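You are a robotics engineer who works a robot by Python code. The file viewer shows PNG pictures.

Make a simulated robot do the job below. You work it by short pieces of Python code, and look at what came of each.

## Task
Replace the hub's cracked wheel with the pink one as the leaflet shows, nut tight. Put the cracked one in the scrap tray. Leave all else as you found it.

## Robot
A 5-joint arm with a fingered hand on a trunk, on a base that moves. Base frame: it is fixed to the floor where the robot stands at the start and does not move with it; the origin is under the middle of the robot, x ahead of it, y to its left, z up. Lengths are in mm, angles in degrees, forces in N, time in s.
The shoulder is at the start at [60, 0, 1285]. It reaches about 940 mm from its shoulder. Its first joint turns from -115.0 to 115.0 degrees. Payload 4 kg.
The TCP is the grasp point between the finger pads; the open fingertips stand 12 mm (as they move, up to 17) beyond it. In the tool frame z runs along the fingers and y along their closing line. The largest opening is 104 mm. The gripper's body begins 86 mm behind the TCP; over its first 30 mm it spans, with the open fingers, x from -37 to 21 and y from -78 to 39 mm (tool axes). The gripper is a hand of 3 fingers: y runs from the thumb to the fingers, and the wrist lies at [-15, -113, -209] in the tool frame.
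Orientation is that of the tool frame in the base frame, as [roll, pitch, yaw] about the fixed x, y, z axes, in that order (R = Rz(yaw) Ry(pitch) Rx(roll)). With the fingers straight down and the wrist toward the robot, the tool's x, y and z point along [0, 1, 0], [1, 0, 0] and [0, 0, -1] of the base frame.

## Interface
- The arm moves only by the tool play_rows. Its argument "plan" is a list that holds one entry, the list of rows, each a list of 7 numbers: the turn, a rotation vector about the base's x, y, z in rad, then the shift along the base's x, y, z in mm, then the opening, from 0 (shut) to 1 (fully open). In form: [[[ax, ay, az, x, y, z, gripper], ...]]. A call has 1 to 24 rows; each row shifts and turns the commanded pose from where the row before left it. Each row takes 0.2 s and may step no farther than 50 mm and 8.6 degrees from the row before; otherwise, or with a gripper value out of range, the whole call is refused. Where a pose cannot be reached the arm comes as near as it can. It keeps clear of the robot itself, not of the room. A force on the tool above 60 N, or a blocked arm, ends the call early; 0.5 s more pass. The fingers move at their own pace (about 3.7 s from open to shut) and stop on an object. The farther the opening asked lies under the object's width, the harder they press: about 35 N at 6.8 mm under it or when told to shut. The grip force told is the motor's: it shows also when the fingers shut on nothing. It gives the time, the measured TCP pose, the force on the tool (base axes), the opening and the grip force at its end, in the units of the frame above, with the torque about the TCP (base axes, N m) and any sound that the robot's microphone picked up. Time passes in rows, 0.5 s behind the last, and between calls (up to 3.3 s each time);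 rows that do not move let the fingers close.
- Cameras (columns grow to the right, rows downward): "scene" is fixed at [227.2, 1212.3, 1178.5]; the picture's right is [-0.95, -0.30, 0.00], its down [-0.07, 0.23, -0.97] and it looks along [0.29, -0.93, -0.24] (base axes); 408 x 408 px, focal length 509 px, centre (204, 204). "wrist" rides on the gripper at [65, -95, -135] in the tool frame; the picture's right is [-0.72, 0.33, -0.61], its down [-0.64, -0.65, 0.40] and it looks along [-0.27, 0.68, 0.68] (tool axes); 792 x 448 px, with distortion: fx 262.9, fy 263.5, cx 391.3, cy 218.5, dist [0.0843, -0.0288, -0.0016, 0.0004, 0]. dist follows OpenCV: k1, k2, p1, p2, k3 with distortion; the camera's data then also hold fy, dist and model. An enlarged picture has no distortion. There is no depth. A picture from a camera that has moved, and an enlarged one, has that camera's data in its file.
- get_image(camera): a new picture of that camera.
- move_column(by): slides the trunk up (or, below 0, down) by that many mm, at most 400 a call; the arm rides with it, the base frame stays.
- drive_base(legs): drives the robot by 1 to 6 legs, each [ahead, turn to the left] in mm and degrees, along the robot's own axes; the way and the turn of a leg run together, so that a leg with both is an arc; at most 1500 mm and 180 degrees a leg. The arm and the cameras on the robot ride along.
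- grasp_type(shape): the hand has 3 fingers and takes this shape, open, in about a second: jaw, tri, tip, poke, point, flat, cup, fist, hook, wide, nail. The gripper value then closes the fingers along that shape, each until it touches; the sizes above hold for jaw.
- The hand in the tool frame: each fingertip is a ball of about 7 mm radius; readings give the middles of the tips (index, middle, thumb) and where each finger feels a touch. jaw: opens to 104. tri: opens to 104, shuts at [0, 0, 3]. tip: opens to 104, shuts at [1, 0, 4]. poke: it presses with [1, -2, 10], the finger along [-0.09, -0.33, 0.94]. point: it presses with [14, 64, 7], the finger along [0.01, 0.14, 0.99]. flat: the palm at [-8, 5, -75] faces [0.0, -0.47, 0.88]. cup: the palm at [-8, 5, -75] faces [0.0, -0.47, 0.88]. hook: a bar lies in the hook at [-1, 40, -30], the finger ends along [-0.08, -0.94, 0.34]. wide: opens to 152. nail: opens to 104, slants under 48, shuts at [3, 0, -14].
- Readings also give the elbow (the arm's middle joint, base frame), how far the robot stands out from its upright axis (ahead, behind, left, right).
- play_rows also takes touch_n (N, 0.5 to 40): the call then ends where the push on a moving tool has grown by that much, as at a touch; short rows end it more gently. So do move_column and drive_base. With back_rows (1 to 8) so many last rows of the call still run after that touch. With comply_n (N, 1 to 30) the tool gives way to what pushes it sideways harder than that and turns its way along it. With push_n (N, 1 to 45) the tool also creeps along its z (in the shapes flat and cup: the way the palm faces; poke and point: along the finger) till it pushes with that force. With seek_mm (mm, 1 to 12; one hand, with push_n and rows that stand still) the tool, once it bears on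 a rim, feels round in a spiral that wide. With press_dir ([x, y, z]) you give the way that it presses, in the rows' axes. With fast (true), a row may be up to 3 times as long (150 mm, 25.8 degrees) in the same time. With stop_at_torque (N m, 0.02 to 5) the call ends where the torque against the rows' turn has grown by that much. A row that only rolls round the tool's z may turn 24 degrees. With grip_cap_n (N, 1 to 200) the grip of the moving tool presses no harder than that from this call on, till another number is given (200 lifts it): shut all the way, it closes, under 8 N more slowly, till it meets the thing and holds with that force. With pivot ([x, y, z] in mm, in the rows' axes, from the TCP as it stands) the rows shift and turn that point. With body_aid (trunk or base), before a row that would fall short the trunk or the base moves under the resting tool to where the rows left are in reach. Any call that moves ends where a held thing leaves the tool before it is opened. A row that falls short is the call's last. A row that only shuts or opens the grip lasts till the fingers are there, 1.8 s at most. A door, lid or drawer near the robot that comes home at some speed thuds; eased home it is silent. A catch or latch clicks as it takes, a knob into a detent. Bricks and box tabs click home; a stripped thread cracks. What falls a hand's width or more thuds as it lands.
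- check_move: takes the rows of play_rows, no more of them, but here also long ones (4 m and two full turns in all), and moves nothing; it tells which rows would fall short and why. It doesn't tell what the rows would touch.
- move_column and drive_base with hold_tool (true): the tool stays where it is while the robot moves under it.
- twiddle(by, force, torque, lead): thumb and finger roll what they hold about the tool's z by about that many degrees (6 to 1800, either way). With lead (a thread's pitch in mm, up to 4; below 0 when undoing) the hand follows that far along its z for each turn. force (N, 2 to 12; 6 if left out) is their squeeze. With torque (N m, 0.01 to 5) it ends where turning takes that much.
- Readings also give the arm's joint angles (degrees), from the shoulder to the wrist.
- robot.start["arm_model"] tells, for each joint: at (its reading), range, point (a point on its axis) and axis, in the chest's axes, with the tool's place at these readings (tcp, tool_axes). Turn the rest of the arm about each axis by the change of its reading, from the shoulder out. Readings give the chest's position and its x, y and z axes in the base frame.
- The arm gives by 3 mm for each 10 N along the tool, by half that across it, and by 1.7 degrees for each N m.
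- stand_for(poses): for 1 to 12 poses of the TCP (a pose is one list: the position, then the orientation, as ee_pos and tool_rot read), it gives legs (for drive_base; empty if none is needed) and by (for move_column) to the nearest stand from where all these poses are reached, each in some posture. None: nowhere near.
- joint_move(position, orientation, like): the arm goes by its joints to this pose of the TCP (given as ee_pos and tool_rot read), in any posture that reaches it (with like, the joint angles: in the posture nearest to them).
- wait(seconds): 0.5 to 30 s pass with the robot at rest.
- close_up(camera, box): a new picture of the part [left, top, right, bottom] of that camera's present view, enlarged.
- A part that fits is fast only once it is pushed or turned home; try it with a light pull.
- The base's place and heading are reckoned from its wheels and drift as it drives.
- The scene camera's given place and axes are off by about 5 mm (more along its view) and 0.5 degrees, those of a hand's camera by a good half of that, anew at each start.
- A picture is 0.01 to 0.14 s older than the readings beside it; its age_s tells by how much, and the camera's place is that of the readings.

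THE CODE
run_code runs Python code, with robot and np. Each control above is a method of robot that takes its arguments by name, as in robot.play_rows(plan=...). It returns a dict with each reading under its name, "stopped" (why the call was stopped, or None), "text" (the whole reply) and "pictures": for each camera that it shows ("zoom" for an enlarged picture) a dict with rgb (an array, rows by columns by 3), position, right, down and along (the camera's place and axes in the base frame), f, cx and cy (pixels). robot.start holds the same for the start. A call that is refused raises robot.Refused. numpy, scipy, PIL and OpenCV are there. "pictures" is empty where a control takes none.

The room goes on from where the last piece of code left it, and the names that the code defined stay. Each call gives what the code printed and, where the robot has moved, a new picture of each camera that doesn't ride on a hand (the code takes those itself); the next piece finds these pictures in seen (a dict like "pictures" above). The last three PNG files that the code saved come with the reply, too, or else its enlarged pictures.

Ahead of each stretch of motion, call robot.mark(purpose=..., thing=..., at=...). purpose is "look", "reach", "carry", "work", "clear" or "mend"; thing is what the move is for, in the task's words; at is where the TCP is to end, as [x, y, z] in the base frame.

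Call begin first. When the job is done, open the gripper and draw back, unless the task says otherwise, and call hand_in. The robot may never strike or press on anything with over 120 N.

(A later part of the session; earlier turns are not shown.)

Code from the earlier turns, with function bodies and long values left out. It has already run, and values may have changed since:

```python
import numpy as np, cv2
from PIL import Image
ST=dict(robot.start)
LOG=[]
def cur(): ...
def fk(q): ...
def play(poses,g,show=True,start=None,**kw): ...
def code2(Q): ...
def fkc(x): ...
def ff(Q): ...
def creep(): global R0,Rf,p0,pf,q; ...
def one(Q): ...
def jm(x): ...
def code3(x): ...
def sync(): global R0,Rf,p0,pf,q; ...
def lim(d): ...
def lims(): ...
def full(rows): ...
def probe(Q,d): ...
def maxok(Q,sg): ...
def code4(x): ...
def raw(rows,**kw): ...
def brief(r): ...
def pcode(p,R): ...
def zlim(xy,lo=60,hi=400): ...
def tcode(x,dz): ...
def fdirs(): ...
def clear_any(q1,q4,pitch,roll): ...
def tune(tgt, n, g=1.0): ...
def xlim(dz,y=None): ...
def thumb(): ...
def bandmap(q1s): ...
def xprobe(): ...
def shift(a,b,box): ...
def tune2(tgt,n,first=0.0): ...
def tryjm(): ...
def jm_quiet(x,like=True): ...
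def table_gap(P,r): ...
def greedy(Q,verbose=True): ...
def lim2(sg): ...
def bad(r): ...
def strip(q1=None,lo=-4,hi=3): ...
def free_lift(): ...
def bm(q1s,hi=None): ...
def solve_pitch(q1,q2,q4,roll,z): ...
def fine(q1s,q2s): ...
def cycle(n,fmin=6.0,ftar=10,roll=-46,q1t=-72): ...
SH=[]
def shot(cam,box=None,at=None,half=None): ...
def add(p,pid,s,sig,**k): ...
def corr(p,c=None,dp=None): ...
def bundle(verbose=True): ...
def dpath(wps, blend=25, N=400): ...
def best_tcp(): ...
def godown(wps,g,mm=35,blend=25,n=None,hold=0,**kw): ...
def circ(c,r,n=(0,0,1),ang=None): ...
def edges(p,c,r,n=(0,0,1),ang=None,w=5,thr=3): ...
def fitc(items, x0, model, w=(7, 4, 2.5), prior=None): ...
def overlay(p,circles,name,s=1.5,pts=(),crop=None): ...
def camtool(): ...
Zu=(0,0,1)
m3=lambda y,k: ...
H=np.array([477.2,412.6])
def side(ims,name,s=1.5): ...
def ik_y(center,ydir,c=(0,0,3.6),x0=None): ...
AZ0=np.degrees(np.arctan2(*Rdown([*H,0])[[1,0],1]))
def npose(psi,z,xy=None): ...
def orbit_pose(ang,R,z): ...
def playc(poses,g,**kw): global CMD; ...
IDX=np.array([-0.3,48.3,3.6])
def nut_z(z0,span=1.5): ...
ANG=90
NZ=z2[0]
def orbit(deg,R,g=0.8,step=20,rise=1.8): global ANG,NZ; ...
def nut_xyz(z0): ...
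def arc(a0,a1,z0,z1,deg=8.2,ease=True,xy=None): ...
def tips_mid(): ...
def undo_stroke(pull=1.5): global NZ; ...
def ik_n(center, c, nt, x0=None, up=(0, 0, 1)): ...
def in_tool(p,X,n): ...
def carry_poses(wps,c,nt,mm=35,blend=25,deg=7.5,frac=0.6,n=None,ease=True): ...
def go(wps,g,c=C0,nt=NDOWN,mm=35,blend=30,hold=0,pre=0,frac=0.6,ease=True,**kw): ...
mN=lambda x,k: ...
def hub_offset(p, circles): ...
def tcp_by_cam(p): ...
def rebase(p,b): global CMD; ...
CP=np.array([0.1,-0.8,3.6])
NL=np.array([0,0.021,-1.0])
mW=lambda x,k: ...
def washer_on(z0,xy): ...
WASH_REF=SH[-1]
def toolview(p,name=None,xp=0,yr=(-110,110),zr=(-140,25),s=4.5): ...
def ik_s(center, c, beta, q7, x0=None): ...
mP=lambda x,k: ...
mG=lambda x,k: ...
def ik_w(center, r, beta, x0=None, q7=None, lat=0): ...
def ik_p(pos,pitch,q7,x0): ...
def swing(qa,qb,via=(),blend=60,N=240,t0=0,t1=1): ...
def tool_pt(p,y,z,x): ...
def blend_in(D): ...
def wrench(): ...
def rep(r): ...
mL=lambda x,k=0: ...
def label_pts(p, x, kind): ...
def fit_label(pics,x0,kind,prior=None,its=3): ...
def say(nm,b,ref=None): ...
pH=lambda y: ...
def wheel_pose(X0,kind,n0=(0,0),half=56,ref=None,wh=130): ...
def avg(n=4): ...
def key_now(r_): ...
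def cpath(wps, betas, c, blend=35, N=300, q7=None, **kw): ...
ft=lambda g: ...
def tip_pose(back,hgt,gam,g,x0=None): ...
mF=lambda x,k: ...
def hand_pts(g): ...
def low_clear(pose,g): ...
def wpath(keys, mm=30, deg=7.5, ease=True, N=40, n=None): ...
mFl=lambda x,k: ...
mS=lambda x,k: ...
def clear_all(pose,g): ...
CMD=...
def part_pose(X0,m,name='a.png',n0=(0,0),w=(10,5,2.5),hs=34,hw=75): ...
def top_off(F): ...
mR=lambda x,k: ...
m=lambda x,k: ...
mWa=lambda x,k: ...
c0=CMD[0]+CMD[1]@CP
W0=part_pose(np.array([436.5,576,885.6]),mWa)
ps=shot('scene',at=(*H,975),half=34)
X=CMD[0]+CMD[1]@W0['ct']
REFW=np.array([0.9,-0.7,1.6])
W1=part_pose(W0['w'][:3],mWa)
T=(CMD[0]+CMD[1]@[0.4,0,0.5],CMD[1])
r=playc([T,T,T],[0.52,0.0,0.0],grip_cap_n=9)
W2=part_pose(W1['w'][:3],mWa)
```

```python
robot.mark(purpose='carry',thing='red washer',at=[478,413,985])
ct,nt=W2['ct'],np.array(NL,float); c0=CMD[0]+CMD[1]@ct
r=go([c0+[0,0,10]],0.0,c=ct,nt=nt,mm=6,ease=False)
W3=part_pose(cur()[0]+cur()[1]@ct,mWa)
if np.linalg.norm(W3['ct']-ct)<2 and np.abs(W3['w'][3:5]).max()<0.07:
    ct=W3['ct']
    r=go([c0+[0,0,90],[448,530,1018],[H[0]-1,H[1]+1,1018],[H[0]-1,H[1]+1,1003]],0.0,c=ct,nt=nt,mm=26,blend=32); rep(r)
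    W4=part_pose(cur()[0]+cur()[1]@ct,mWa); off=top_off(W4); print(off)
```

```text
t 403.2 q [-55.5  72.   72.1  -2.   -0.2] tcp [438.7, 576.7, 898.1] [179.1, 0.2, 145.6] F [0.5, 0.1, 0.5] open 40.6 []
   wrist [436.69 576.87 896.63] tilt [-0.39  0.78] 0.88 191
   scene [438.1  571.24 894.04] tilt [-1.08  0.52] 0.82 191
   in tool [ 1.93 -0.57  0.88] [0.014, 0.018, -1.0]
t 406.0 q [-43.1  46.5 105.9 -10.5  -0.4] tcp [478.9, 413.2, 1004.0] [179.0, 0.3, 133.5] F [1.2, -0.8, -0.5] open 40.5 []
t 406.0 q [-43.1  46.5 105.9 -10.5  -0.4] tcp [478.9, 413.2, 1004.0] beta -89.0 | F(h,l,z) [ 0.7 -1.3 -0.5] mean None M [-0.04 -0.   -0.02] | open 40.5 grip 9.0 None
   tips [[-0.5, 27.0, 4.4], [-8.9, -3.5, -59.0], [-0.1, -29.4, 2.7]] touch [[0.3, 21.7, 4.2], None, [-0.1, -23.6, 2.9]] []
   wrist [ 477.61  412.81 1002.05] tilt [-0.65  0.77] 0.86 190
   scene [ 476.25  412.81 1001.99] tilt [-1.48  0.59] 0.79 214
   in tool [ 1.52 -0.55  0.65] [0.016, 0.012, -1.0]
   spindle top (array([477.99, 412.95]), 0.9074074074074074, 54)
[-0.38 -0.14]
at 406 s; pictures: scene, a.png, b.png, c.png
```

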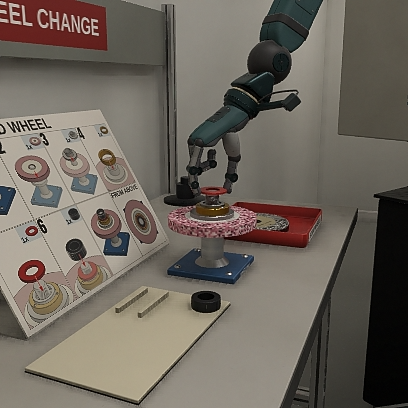

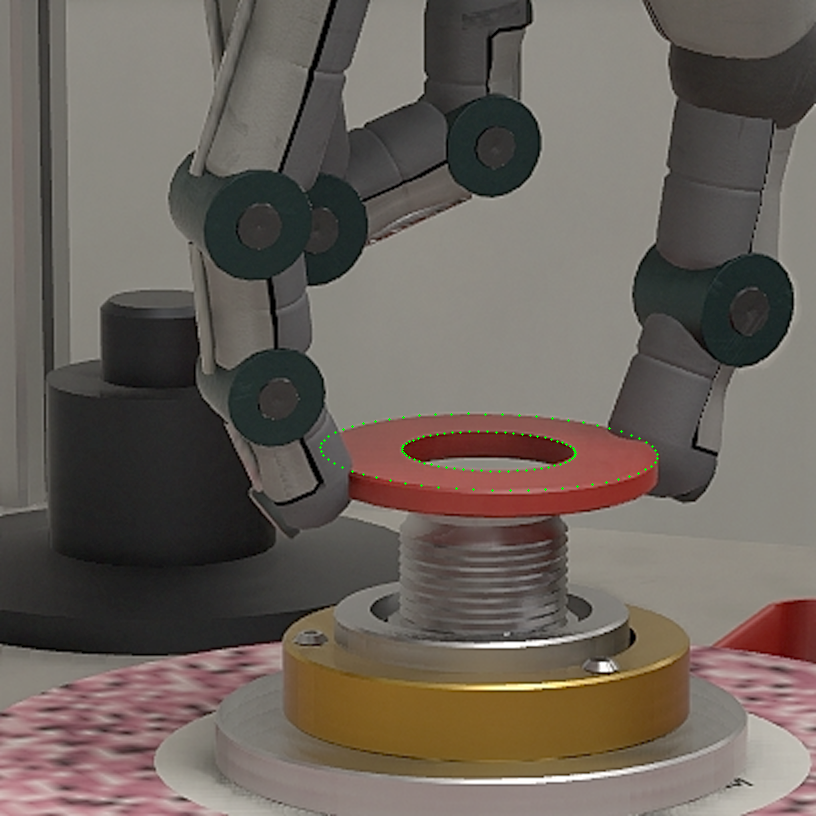

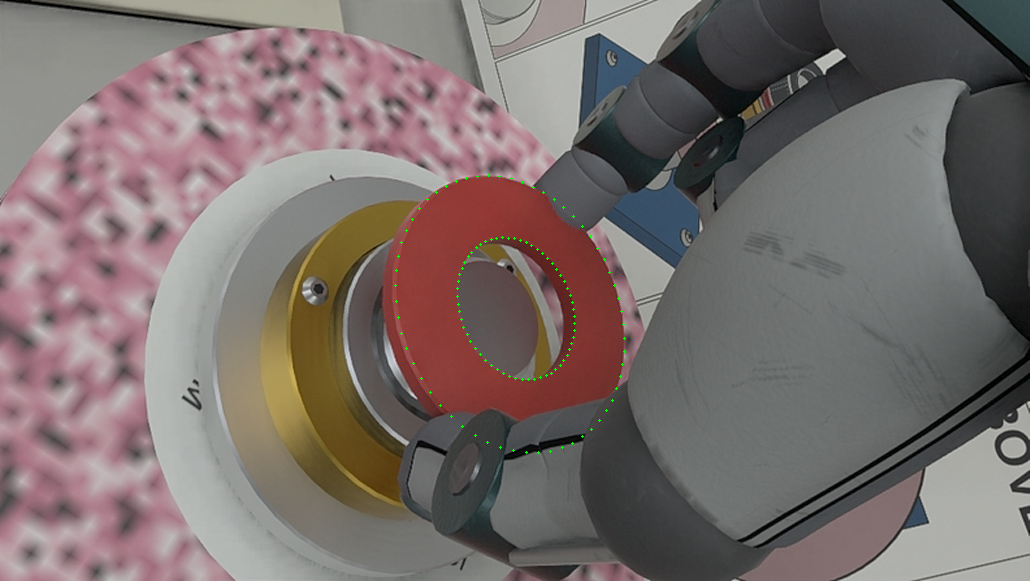

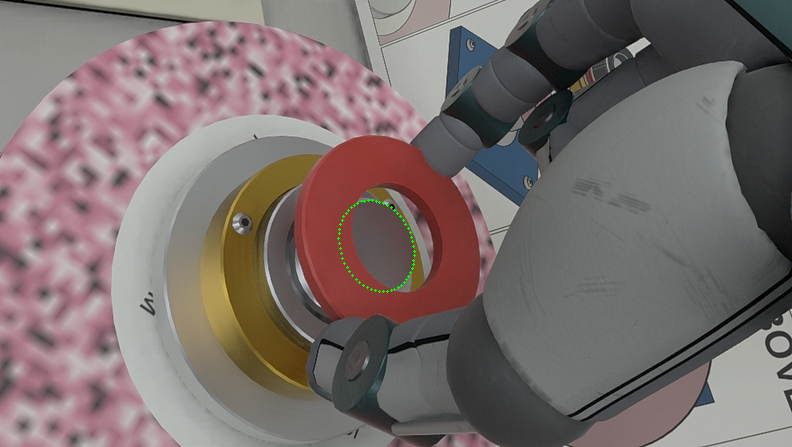

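```python
XY=np.array([H[0]-1+0.65,H[1]+1+0.2])
r=go([[*XY,1000],[*XY,982]],0.0,c=ct,nt=nt,mm=3,blend=0.5,ease=False,touch_n=3); rep(r)
W5=part_pose(cur()[0]+cur()[1]@W4['ct'],mWa)
```

```text
STOPPED: stopped in row 8: the force on the tool changed by as much as was asked; the commanded pose now lies on the row's line, as far along as the tool got
t 408.4 q [-43.1  49.2 104.7 -12.   -0.4] tcp [480.8, 411.3, 984.8] [179.0, 0.3, 133.4] F [-1.0, -1.4, 1.0] open 40.7 ["stopped in row 8: the force on the tool changed by as much as was asked; the commanded pose now lies on the row's line, as far along as the tool got"]
t 408.4 q [-43.1  49.2 104.7 -12.   -0.4] tcp [480.8, 411.3, 984.8] beta -89.0 | F(h,l,z) [-1.5 -0.8  1. ] mean None M [0.01 0.07 0.02] | open 40.7 grip 8.9 stopped in row 8: the force on the tool changed by as much as was asked; the commanded pose now lies on the row's line, as far along as the tool got
   tips [[-0.5, 27.0, 4.4], [-8.9, -3.5, -59.0], [-0.1, -29.4, 2.7]] touch [[0.4, 21.7, 3.8], None, [-0.2, -25.5, 3.4]] []
   wrist [477.78 413.55 983.73] tilt [-0.63  1.46] 0.68 156
   scene [477.15 413.54 984.18] tilt [-1.68  0.62] 0.59 176
   in tool [ 1.88 -0.44  0.97] [0.022, 0.015, -1.0]
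at 408 s; pictures: scene, a.png, b.png
```

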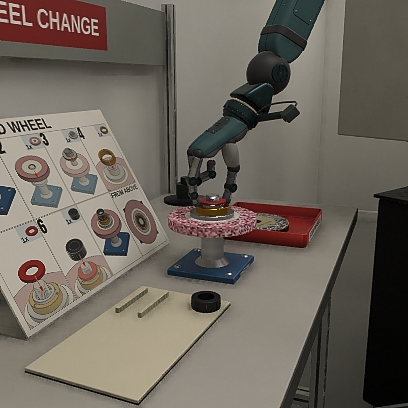

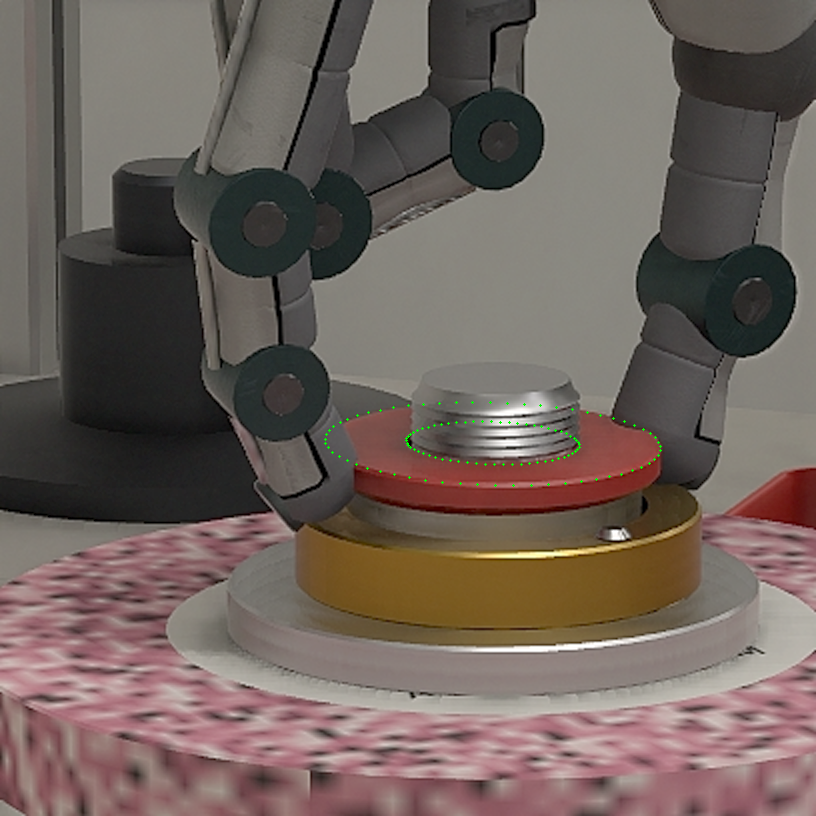

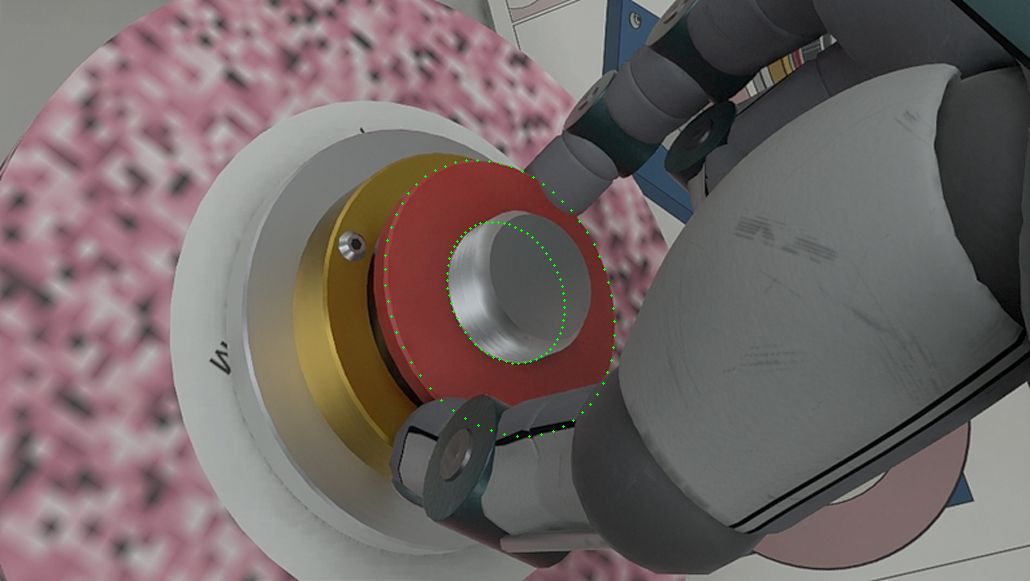

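```python
robot.mark(purpose='clear',thing='red washer',at=[479,412,1025])
T=(CMD[0]+[-0.8,0.8,0.6],CMD[1])
r=playc([CMD,T],0.54); brief(r)
W6=part_pose(np.array([*H,983.1]),mWa); side([W6['ps']],'c.png',2)
robot.mark(purpose='reach',thing='nut',at=[436,577,879])
c0=CMD[0]+CMD[1]@CP
r=go([[c0[0],c0[1],1028],[442,555,1010],[437,576.5,960],[437,576.5,897]],lambda n:[0.54]*4+[0.5]*(n-4),c=CP,nt=NL,mm=32,blend=28)
mN=lambda x,k:((x[0],x[1],x[2]),(12.17,20.73)[k],(x[3],x[4],1))
N0=part_pose(np.array([436.3,576,882.5]),mN); print(CMD[0],tcp_by_cam(N0['pw']),ST['fingertips'])
for l in LOG:
    if 255<l.get('time',0)<275: print(l['time'],l.get('ee_pos'),l.get('joint angles')[-1],l.get('ft_force'),l.get('ft_torque'),l.get('opening'),l.get('finger_force'),(l.get('stopped') or '')[:50],l.get('sound'))
```

```text
t 409.8 q [-43.1  49.1 104.9 -12.1  -0.4] tcp [478.9, 411.8, 984.7] [179.0, 0.3, 133.3] F [0.4, 0.5, -1.1] open 57.0 []
   wrist [475.96 413.35 983.83] tilt [0.15 0.08] 0.72 169
   scene [476.82 413.35 982.99] tilt [-0.64  0.14] 0.56 201
   in tool [ 2.27 -0.43  1.47] [-0.001, 0.016, -1.0]
t 412.5 q [-55.7  71.8  72.6  -2.7   0.3] tcp [435.3, 577.6, 899.7] [178.8, -0.2, 145.5] F [0.4, 0.6, -0.3] open 51.1 []
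   wrist [434.51 577.43 884.19] tilt [1.16 0.5 ] 0.79 195
   scene [435.94 577.41 882.47] tilt [ 0.05 -0.42] 0.91 222
   in tool [-0.21 -0.69 14.18] [-0.005, 0.028, -1.0]
[437.49 577.04 900.62] [434.6  577.85 898.38] [[-0.4, 33.5, 4.3], [-8.5, -3.8, -48.2], [0.0, -33.2, 2.8]]
255.6 [476.2, 414.0, 1003.7] -48.5 [-0.9, 1.0, -2.2] [0.03, 0.06, 0.02] 35.1 13.9  None
257.4 [475.5, 412.3, 1032.4] -40.1 [0.5, -0.4, -0.8] [0.01, -0.01, 0.01] 35.1 14.0  None
259.6 [434.9, 578.8, 885.8] -20.0 [0.4, 0.5, -1.2] [0.02, -0.04, 0.01] 34.7 13.6  None
261.4 [435.9, 578.9, 878.3] -20.1 [0.5, -0.6, 0.4] [-0.02, -0.01, 0.01] 34.1 13.6 stopped in row 7: the force on the tool changed by None
262.8 [435.8, 579.1, 877.9] -20.1 [0.2, -0.5, 0.4] [0.0, 0.01, 0.01] 61.2 0.1  None
265.2 [476.6, 411.5, 998.9] 0.1 [0.0, 0.1, -0.8] [-0.03, 0.0, -0.02] 62.1 0.1  None
266.3 [477.6, 412.1, 986.4] 0.1 [0.6, -0.3, -0.2] [0.02, -0.02, -0.02] 58.6 0.0  None
268.2 [478.1, 412.6, 986.7] 0.1 [1.6, 0.2, 0.5] [0.0, -0.02, 0.02] 40.1 6.8  None
269.6 [476.5, 412.0, 1001.4] 0.1 [-0.1, 0.7, 0.5] [-0.02, 0.01, 0.02] 26.7 5.2 stopped in row 6: the held thing left the tool; th None
271.3 [476.2, 411.8, 1001.3] 0.1 [0.6, 0.4, 0.3] [0.0, 0.03, -0.03] 55.1 0.0  None
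272.6 [477.8, 412.2, 984.8] 0.1 [0.3, 0.6, -0.3] [0.0, -0.01, -0.02] 55.1 0.0  None
274.3 [478.2, 412.2, 985.1] 0.0 [1.0, 1.0, 0.2] [-0.01, -0.01, 0.02] 40.4 8.8  None
at 413 s; pictures: scene, c.png, a.png, b.png
```

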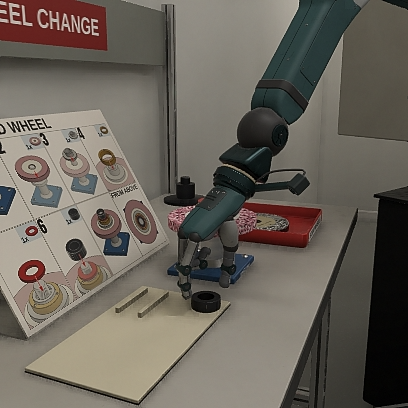

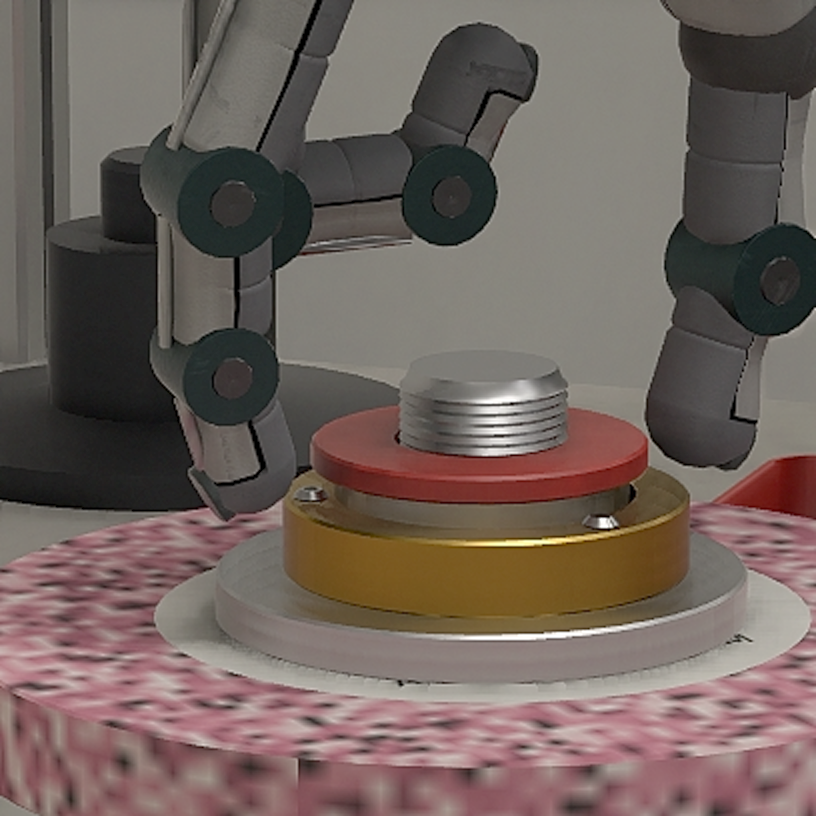

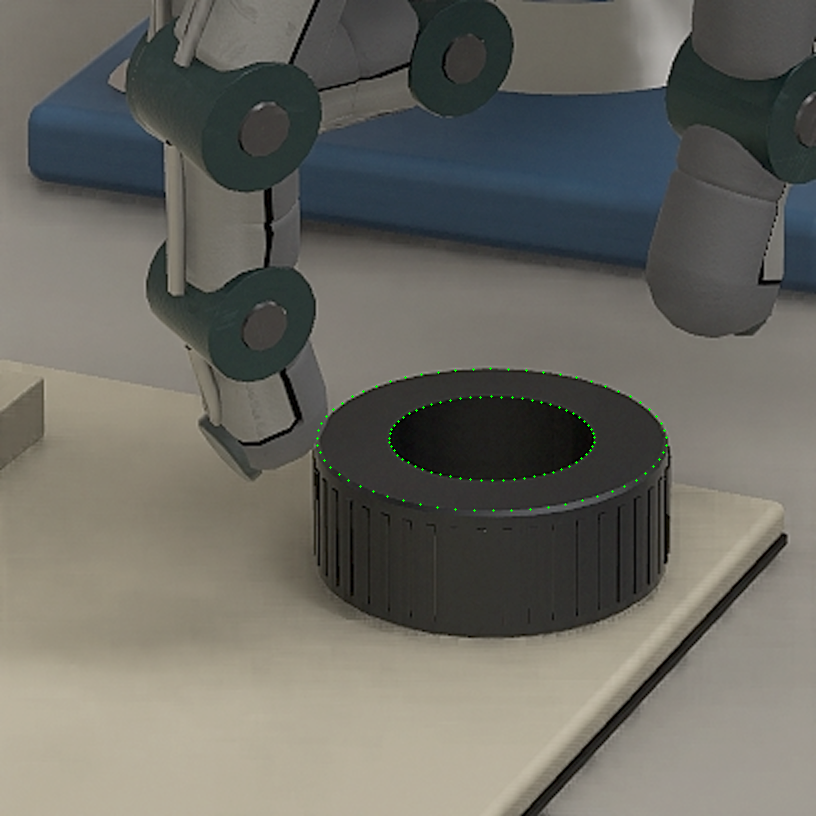

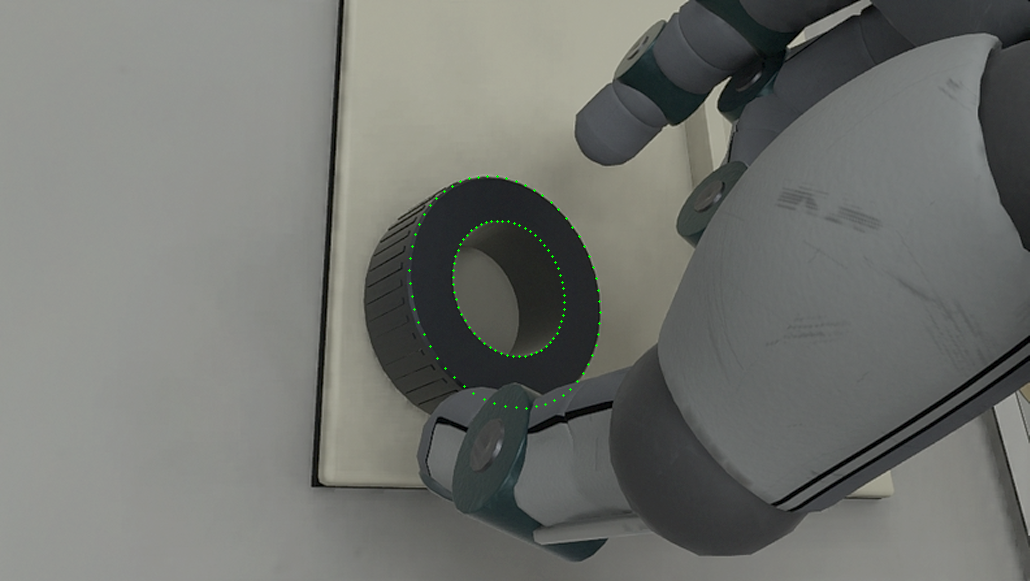

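```python
idx=[33,34,36,37,39,40,42,44]
ims=[SH[i]['rgb'] for i in idx]
im=np.concatenate([np.concatenate(ims[:4],1),np.concatenate(ims[4:],1)],0)
Image.fromarray((255*(im/255.)**0.6).astype(np.uint8)).save('d.png')
for i in idx: print(i,SH[i]['tcp'],SH[i]['q'])
for l in LOG:
    if 200<l.get('time',0)<=255: print(l['time'],l.get('ee_pos'),l.get('joint angles')[-1],l.get('ft_force'),l.get('ft_torque'),l.get('opening'),l.get('finger_force'),(l.get('stopped') or '')[:60],l.get('sound'))
print(AZ0,IDX,ANG,NZ)
```

```text
33 [ 443.8  354.9 1002.3] [-41.1  41.5 117.7 -15.4   0.1]
34 [ 443.8  354.9 1002.3] [-41.1  41.5 117.7 -15.4   0.1]
36 [ 459.5  395.5 1003.4] [-43.2  44.4 110.4 -11.5   0.2]
37 [ 459.5  395.5 1003.4] [-43.2  44.4 110.4 -11.5   0.2]
39 [ 476.2  414.  1003.7] [-46.5  47.1 112.6 -28.1 -48.5]
40 [ 475.5  412.3 1032.4] [-45.9  42.5 111.4 -18.4 -40.1]
42 [435.9 578.9 878.3] [-56.8  75.   69.8  -3.5 -20.1]
44 [476.6 411.5 998.9] [-43.1  47.3 105.   -9.2   0.1]
201.9 [370.6, 478.8, 1055.1] 0.3 [0.1, 0.5, 0.0] [-0.01, -0.01, 0.0] 61.2 0.1  None
203.6 [475.3, 415.6, 1021.0] 0.0 [-0.1, 0.4, 0.8] [0.01, -0.01, -0.01] 60.1 0.1  None
205.0 [475.7, 411.0, 995.0] 0.1 [-0.4, 0.1, -0.8] [-0.03, -0.01, -0.01] 53.3 0.1  None
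207.3 [476.2, 411.3, 995.0] 0.1 [2.6, 0.5, -0.1] [-0.01, -0.05, -0.02] 35.6 12.0 the wrist has no room to roll None
210.0 [477.9, 410.9, 995.0] -22.8 [-1.5, 0.7, 0.9] [-0.06, 0.11, -0.39] 30.6 30.6  None
212.4 [476.3, 412.9, 994.2] -51.2 [2.1, 2.5, 0.2] [0.16, 0.07, 0.03] 29.8 30.4  None
216.3 [468.1, 402.3, 995.6] 0.0 [0.2, 0.3, 0.6] [0.02, -0.02, 0.03] 80.1 0.1  None
219.0 [422.0, 362.6, 995.2] -0.3 [-1.9, 0.2, 0.4] [0.02, 0.0, 0.11] 79.8 0.0  None
221.6 [459.9, 397.4, 995.7] 0.0 [1.3, 0.2, -0.1] [-0.02, 0.03, 0.0] 80.3 0.0  None
225.1 [457.2, 362.5, 996.1] -0.1 [0.4, -2.0, -0.6] [-0.04, 0.0, -0.14] 81.7 0.0  None
227.6 [426.7, 397.3, 996.7] 0.0 [-0.5, 2.1, 1.1] [0.04, 0.01, 0.14] 80.2 0.1  None
231.7 [426.9, 396.0, 1000.1] 0.0 [-1.4, 2.6, 1.8] [0.06, -0.08, 0.1] 79.1 0.0  None
235.8 [427.2, 396.5, 999.8] -0.2 [-2.5, 5.0, 1.5] [0.04, -0.01, 0.21] 81.0 0.0  None
239.9 [426.2, 396.7, 1001.8] 0.1 [-1.5, 1.9, 0.6] [-0.05, 0.02, 0.1] 78.2 0.1  None
242.2 [458.1, 363.1, 1003.9] -0.4 [1.6, -2.8, -0.8] [0.03, 0.0, -0.19] 80.9 0.0  None
244.5 [425.6, 397.6, 1003.0] -0.1 [-1.5, 1.8, -0.3] [0.03, 0.03, 0.14] 79.3 0.1  None
246.6 [443.8, 354.9, 1002.3] 0.1 [-1.1, -5.9, -0.9] [-0.02, 0.05, -0.13] 81.6 0.1  None
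248.6 [459.5, 395.5, 1003.4] 0.2 [3.2, 1.1, -0.1] [0.01, -0.02, -0.04] 80.3 0.1  None
250.9 [477.4, 412.0, 1003.7] 49.9 [-0.9, -0.2, -0.5] [-0.02, 0.0, 0.02] 49.7 0.0  None
43.28135583498735 [-0.3 48.3  3.6] 1800 1008.19
at 413 s; pictures: d.png
```

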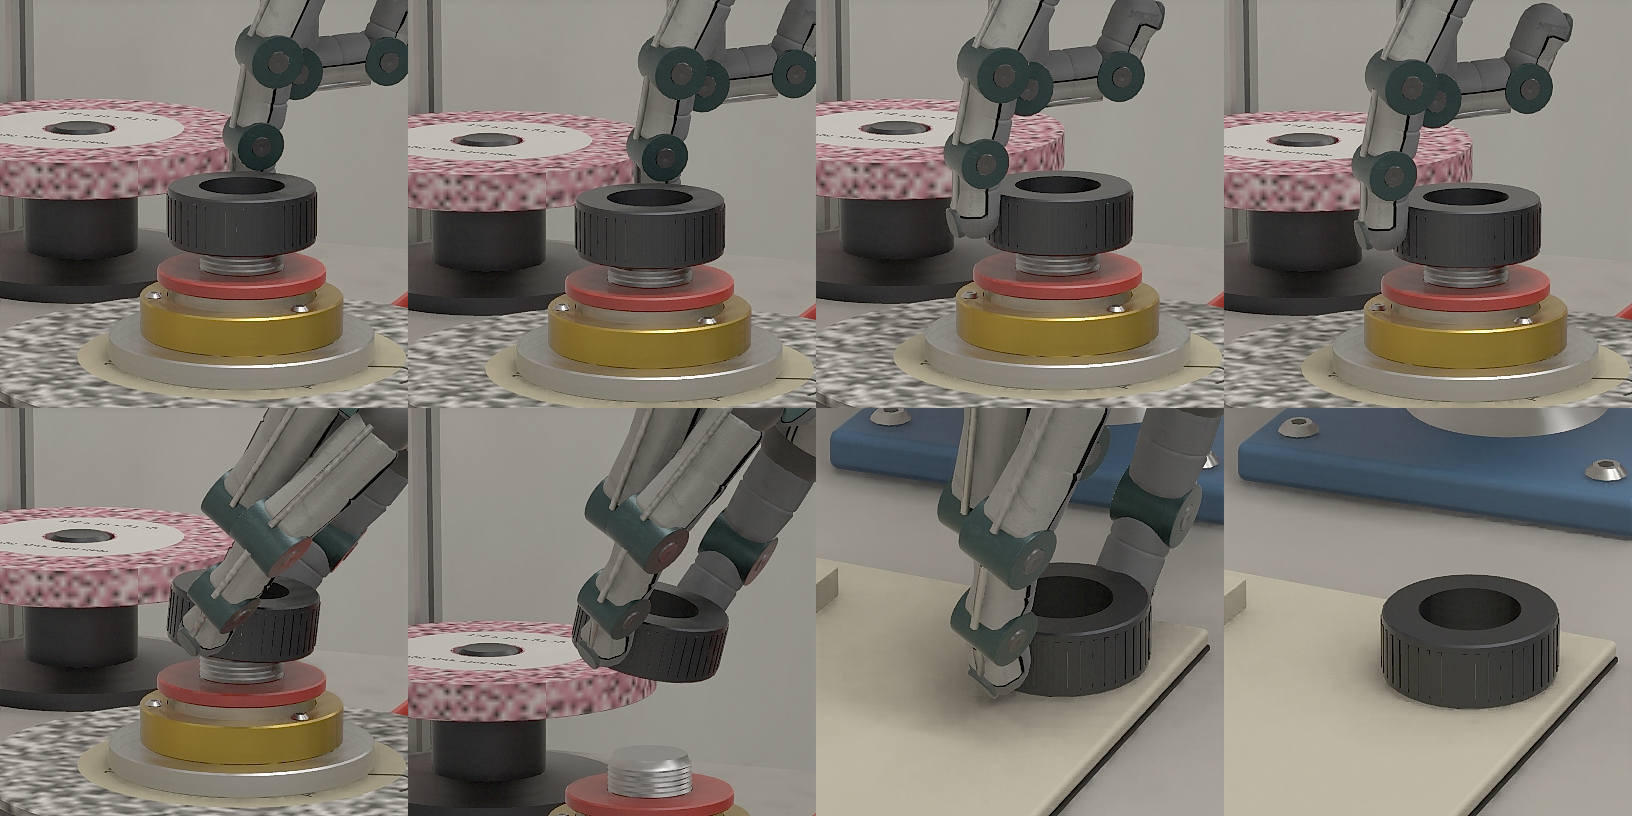

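```python
pw=N0['pw']; b=fitc([(corr(pw),0,None),(corr(pw),1,None)],np.r_[N0['w'][:2],883,0,0],mN,w=(6,3,2.5),prior=lambda y:np.r_[y[3:5]*1000,(y[2]-(tcp_by_cam(pw)[2]-16))*6]); print(b,pw['R'].T@(b[0][:3]-tcp_by_cam(pw)))
X=b[0][:3]-tcp_by_cam(pw)+CMD[0]; print(X)
PS0=35; NT35=npose(PS0,1000)[0][1].T@Zu; print(NT35,npose(PS0,1000)[1])
CN=np.array([0.3,-0.3,3.6])
r=go([X+[0,0,4],X-[0,0,6.8]],0.5,c=CN,nt=NT35,mm=8,blend=4,frac=0.7); print(r.get('touch'))
N1=part_pose(np.array([436,577,882.6]),mN); print(N1['ct']-6.8*N1['nt'],ST['fingertips'])
```

```text
(array([434.72, 577.5 , 883.91,   0.02,   0.  ]), 0.765, 200) [-0.35 -0.52 14.46]
[437.61 576.69 886.15]
[-0.48  0.   -0.88] [-45.98  46.69 110.79 -22.87 -42.  ]
t 414.4 q [-58.1  73.5  76.3 -15.2 -41.5] tcp [434.9, 578.3, 881.9] [179.9, 28.1, -180.0] F [-0.7, -0.3, 0.0] open 51.1 []
None
   wrist [435.17 578.97 882.11] tilt [0.44 0.24] 0.91 221
   scene [435.53 578.94 883.2 ] tilt [ 0.3 -0.8] 0.72 159
   in tool [-1.05  0.28 -0.14] [-0.477, -0.003, -0.879]
[2.19 0.31 5.83] [[-0.4, 33.5, 4.3], [-8.5, -3.8, -48.2], [0.0, -33.2, 2.8]]
at 414 s; pictures: scene, a.png, b.png
```

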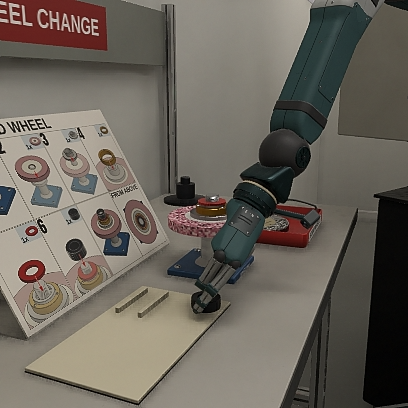

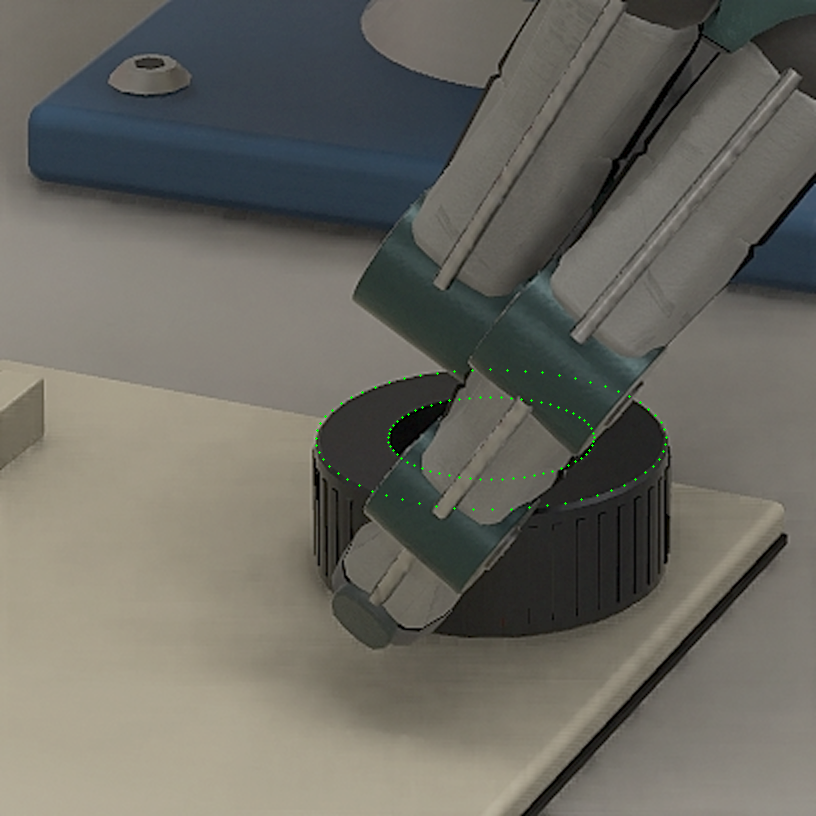

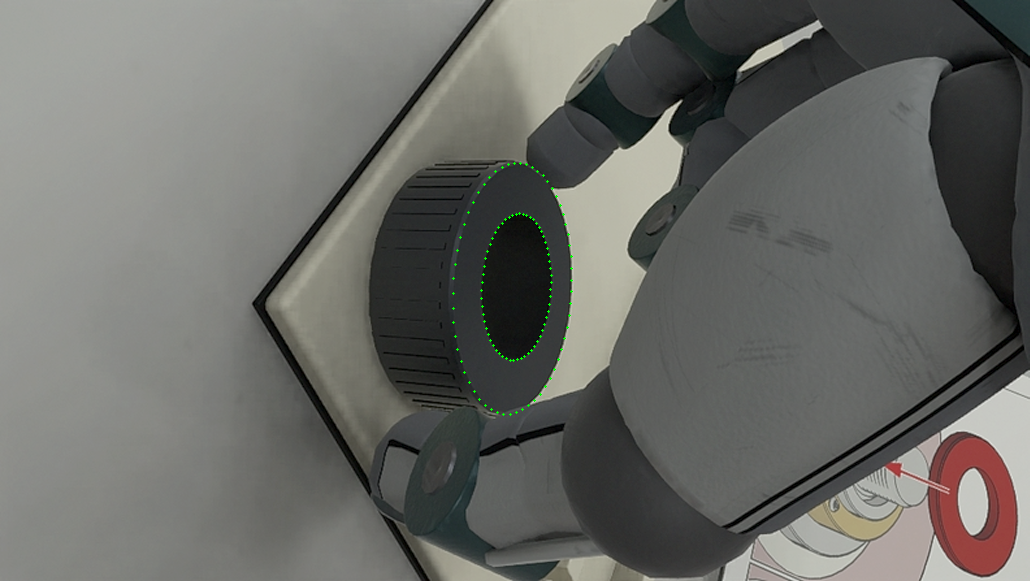

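```python
T=(CMD[0]+CMD[1]@[1.6,0.4,2.2],CMD[1])
r=playc([T,T,T,T],[0.47,0.47,0.0,0.0],grip_cap_n=10); rep(r)
N2=part_pose(N1['w'][:3],mN); print(N2['ct']-6.8*N2['nt'])
if r.get('touch') and r['touch'][0] and r['touch'][2] and np.abs(N2['w'][3:5]).max()<0.05:
    robot.mark(purpose='carry',thing='nut',at=[476,413,1003])
    ct,nt=N2['ct'],NT35; c0=CMD[0]+CMD[1]@ct
    r=go([c0+[0,0,90],[448,530,1032],[H[0]-.5,H[1]+1,1032],[H[0]-.5,H[1]+1,1017]],0.0,c=ct,nt=nt,mm=26,blend=32); rep(r)
    N3=part_pose(cur()[0]+cur()[1]@ct,mN,hw=95)
```

```text
t 416.2 q [-58.   74.   75.8 -15.2 -41.4] tcp [433.9, 577.1, 878.5] beta -61.9 | F(h,l,z) [0.3 0.3 1.6] mean [ 0.2 -0.   0.1] M [ 0.02 -0.03  0.  ] | open 36.5 grip 10.2 None
   tips [[-0.3, 25.6, 3.7], [-8.7, -4.3, -53.3], [0.3, -25.8, 3.8]] touch [[1.2, 20.8, 4.5], None, [-0.3, -20.9, 3.6]] []
   wrist [434.44 579.93 883.59] tilt [0.15 0.55] 0.92 213
   scene [434.71 579.94 883.9 ] tilt [1.01 0.56] 0.68 146
   in tool [-2.03  0.14 -3.06] [-0.48, 0.013, -0.877]
[1.24 0.05 2.91]
t 419.2 q [-46.2  45.3 111.2 -21.9 -41.6] tcp [473.9, 415.1, 1011.1] [179.7, 28.1, 168.0] F [0.3, 0.1, 0.1] open 36.5 []
t 419.2 q [-46.2  45.3 111.2 -21.9 -41.6] tcp [473.9, 415.1, 1011.1] beta -61.9 | F(h,l,z) [0.3 0.2 0.1] mean None M [-0.    0.01  0.02] | open 36.5 grip 9.9 None
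   tips [[1.1, 25.6, 4.0], [-8.6, -2.7, -58.9], [0.3, -25.8, 3.8]] touch [[1.2, 21.4, 4.4], None, [-0.2, -21.1, 2.9]] []
   wrist [ 474.75  414.99 1015.87] tilt [0.25 1.01] 0.93 205
   scene [ 474.54  414.99 1015.49] tilt [-1.87  0.28] 0.72 174
   in tool [-1.73  0.42 -3.14] [-0.457, 0.013, -0.89]
at 419 s; pictures: scene, a.png, b.png
```

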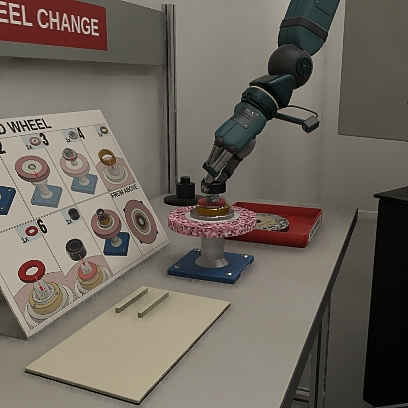

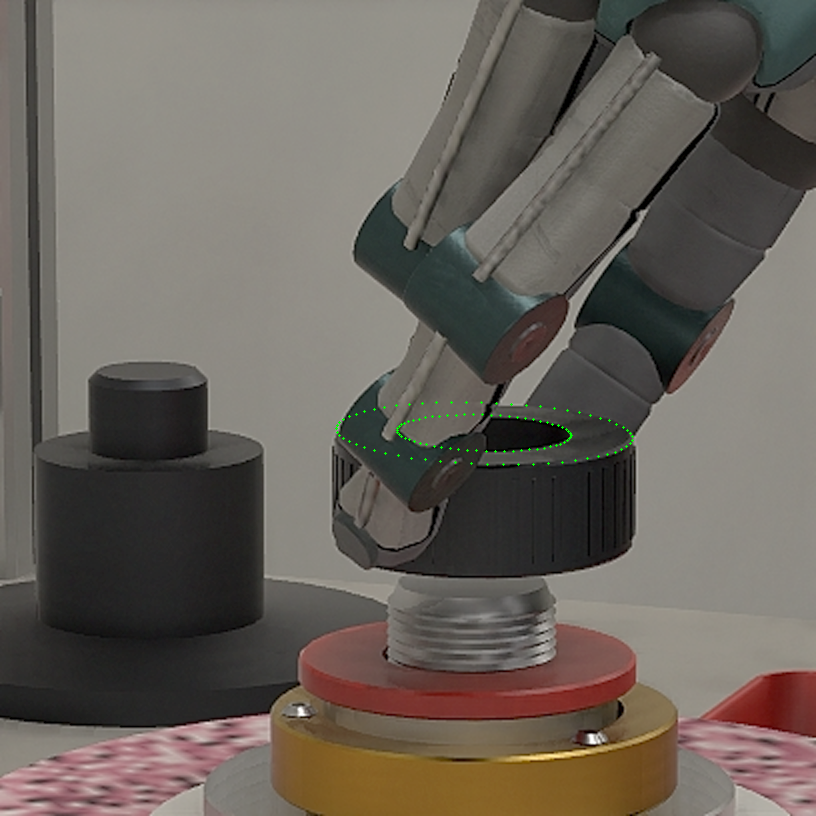

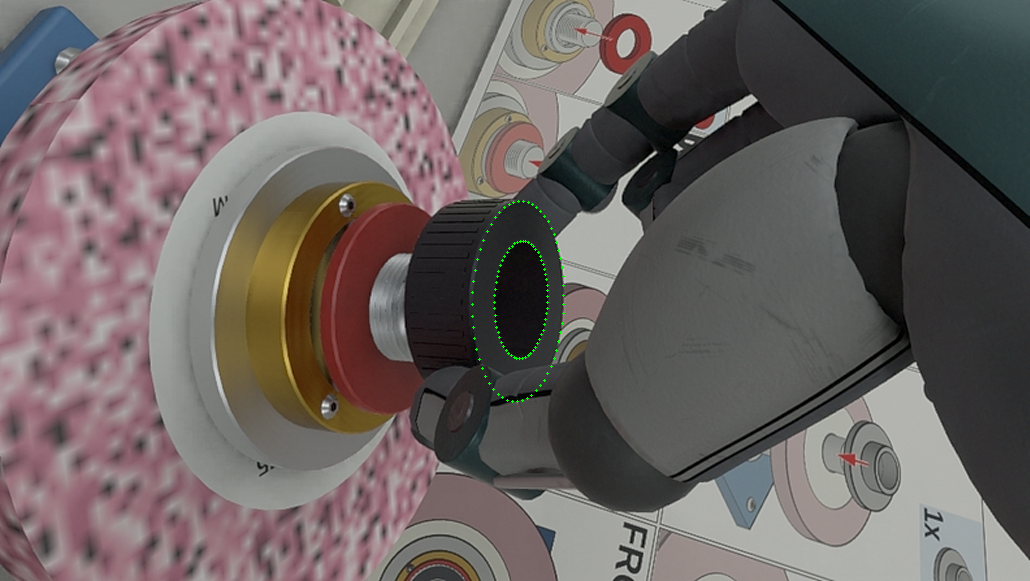

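```python
def hub_seen(pw,dz):
    m=lambda x,k:((x[0],x[1],(964.3,957.1,983.1)[k]+x[2]),(37.39,46.87,23.77)[k],Zu)
    b=max([fitc([(corr(pw),k,None) for k in range(3)],[H[0]+d[0],H[1]+d[1],dz],m,w=(8,4,2.5),prior=lambda y:np.array([(y[2]-dz)*3])) for d in ((0,0),(1,0),(-1,0),(0,1),(0,-1))],key=lambda t:t[1]*t[2])
    overlay(corr(pw),[m(b[0],k) for k in range(3)],'c.png',1.3); return b
b=hub_seen(N3['pw'],N3['w'][2]-N3['s'][2]); off=N3['w'][:2]-b[0][:2]; print(b,off,off@[-.95,-.3],(N3['s'][:2]-H)@[-.95,-.3])
```

```text
(array([476.98, 412.53,   0.82]), 0.7297297297297297, 259) [-2.22  2.47] 1.3727257328660298 1.8130044240617083
at 419 s; pictures: c.png
```

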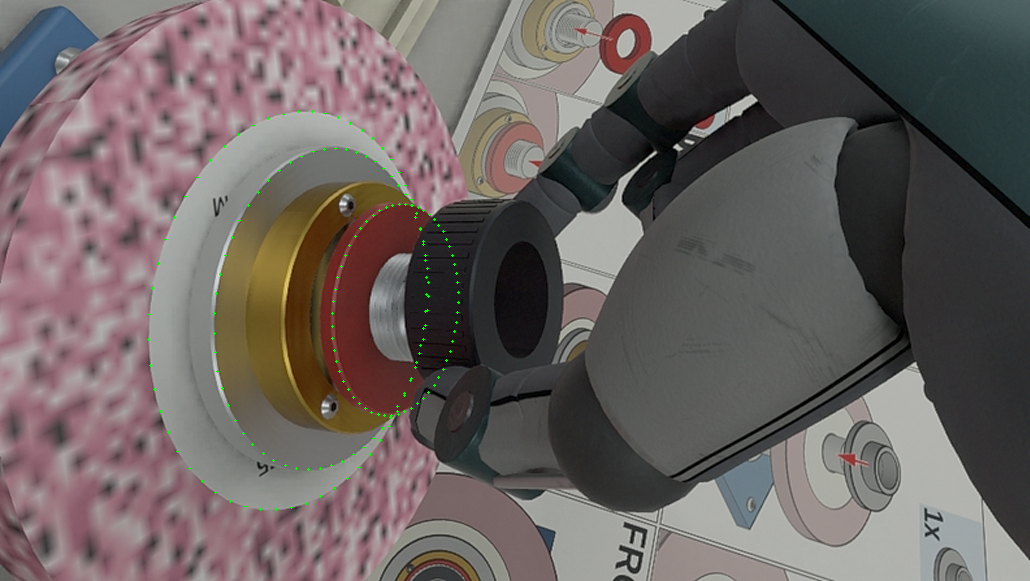

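```python
XY=np.array([H[0]-.5+2.4,H[1]+1-2.15]); nt=NT35+[0,0.008,0]
r=go([[*XY,1012.5]],0.0,c=ct,nt=nt,mm=3,ease=False)
N4=part_pose(cur()[0]+cur()[1]@ct,mN,hw=95); b=hub_seen(N4['pw'],N4['w'][2]-N4['s'][2]); off=N4['w'][:2]-b[0][:2]; print(b,off,off@[-.95,-.3],(N4['s'][:2]-H)@[-.95,-.3])
if np.linalg.norm(off)<1.3:
    XY=XY-0.7*off
    r=go([[*XY,1011.5],[*XY,1003]],0.0,c=ct,nt=nt,mm=1.6,blend=0.3,ease=False,touch_n=4); print(r['text'])
    N5=part_pose(cur()[0]+cur()[1]@ct,mN,hw=95); b=hub_seen(N5['pw'],N5['w'][2]-N5['s'][2]); off=N5['w'][:2]-b[0][:2]; print(b,off)
```

```text
t 419.9 q [-45.9  45.8 111.  -22.6 -41.1] tcp [476.2, 413.2, 1008.3] [179.3, 28.2, 167.3] F [0.2, -0.2, -0.6] open 36.5 []
   wrist [ 476.75  412.97 1012.53] tilt [0.25 0.4 ] 0.95 205
   scene [ 476.85  412.97 1012.32] tilt [-1.19 -0.11] 0.69 169
   in tool [-1.76  0.37 -3.08] [-0.465, 0.011, -0.885]
(array([476.58, 412.79,   0.87]), 0.6943396226415094, 265) [0.17 0.18] -0.21342231577434348 0.21970236849429056
STOPPED: stopped in row 4: the force on the tool changed by as much as was asked; the commanded pose now lies on the row's line, as far along as the tool got
t 421.3 q [-45.8  46.5 110.7 -22.8 -41.3] tcp [476.5, 412.9, 1003.7] [179.6, 28.1, 167.4] F [-1.7, 1.4, -1.4] open 35.5 ["stopped in row 4: the force on the tool changed by as much as was asked; the commanded pose now lies on the row's line, as far along as the tool got"]
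time: 421.3
ee_pos: [476.5, 412.9, 1003.7]
tool_rot: [179.6, 28.1, 167.4]
ft_force: [-1.7, 1.4, -1.4]
ft_torque: [-0.04, 0.01, -0.03]
opening: 35.5
finger_force: 10.2
shape: tip
fingertips: [[1.1, 25.6, 4.0], [-8.5, -1.8, -58.6], [1.6, -25.8, 3.0]]
touch: [[2.6, 20.6, 3.9], -, [0.6, -21.2, 3.1]]
joint angles: [-45.8, 46.5, 0.0, 110.7, 0.0, -22.8, -41.3]
elbow: [249.9, 195.9, 1511.1]
joints allow a turn about the tool's z of: [0.0, 0.0]
trunk travel left (down, up): [-814.0, 176.0]
robot x, y, heading: [-0.2, 1.2, -0.2]
stands out: [496.0, 286.0, 466.0, 326.0]
chest position: [0.1, 1.1, 1301.7]
chest axes: [[1.0, 0.0001, 0.0], [-0.0001, 1.0, -0.0003], [0.0, 0.0003, 1.0]]
stops so far: 31
stopped in row 4: the force on the tool changed by as much as was asked; the commanded pose now lies on the row's line, as far along as the tool got
   wrist [ 476.85  414.08 1007.37] tilt [0.23 0.18] 0.94 201
   scene [ 476.73  414.09 1007.45] tilt [-2.12 -0.32] 0.67 171
   in tool [-1.09  0.84 -2.75] [-0.457, 0.001, -0.889]
(array([476.33, 413.62,   0.97]), 0.7126436781609196, 261) [0.51 0.47]
at 421 s; pictures: scene, a.png, b.png, c.png
```

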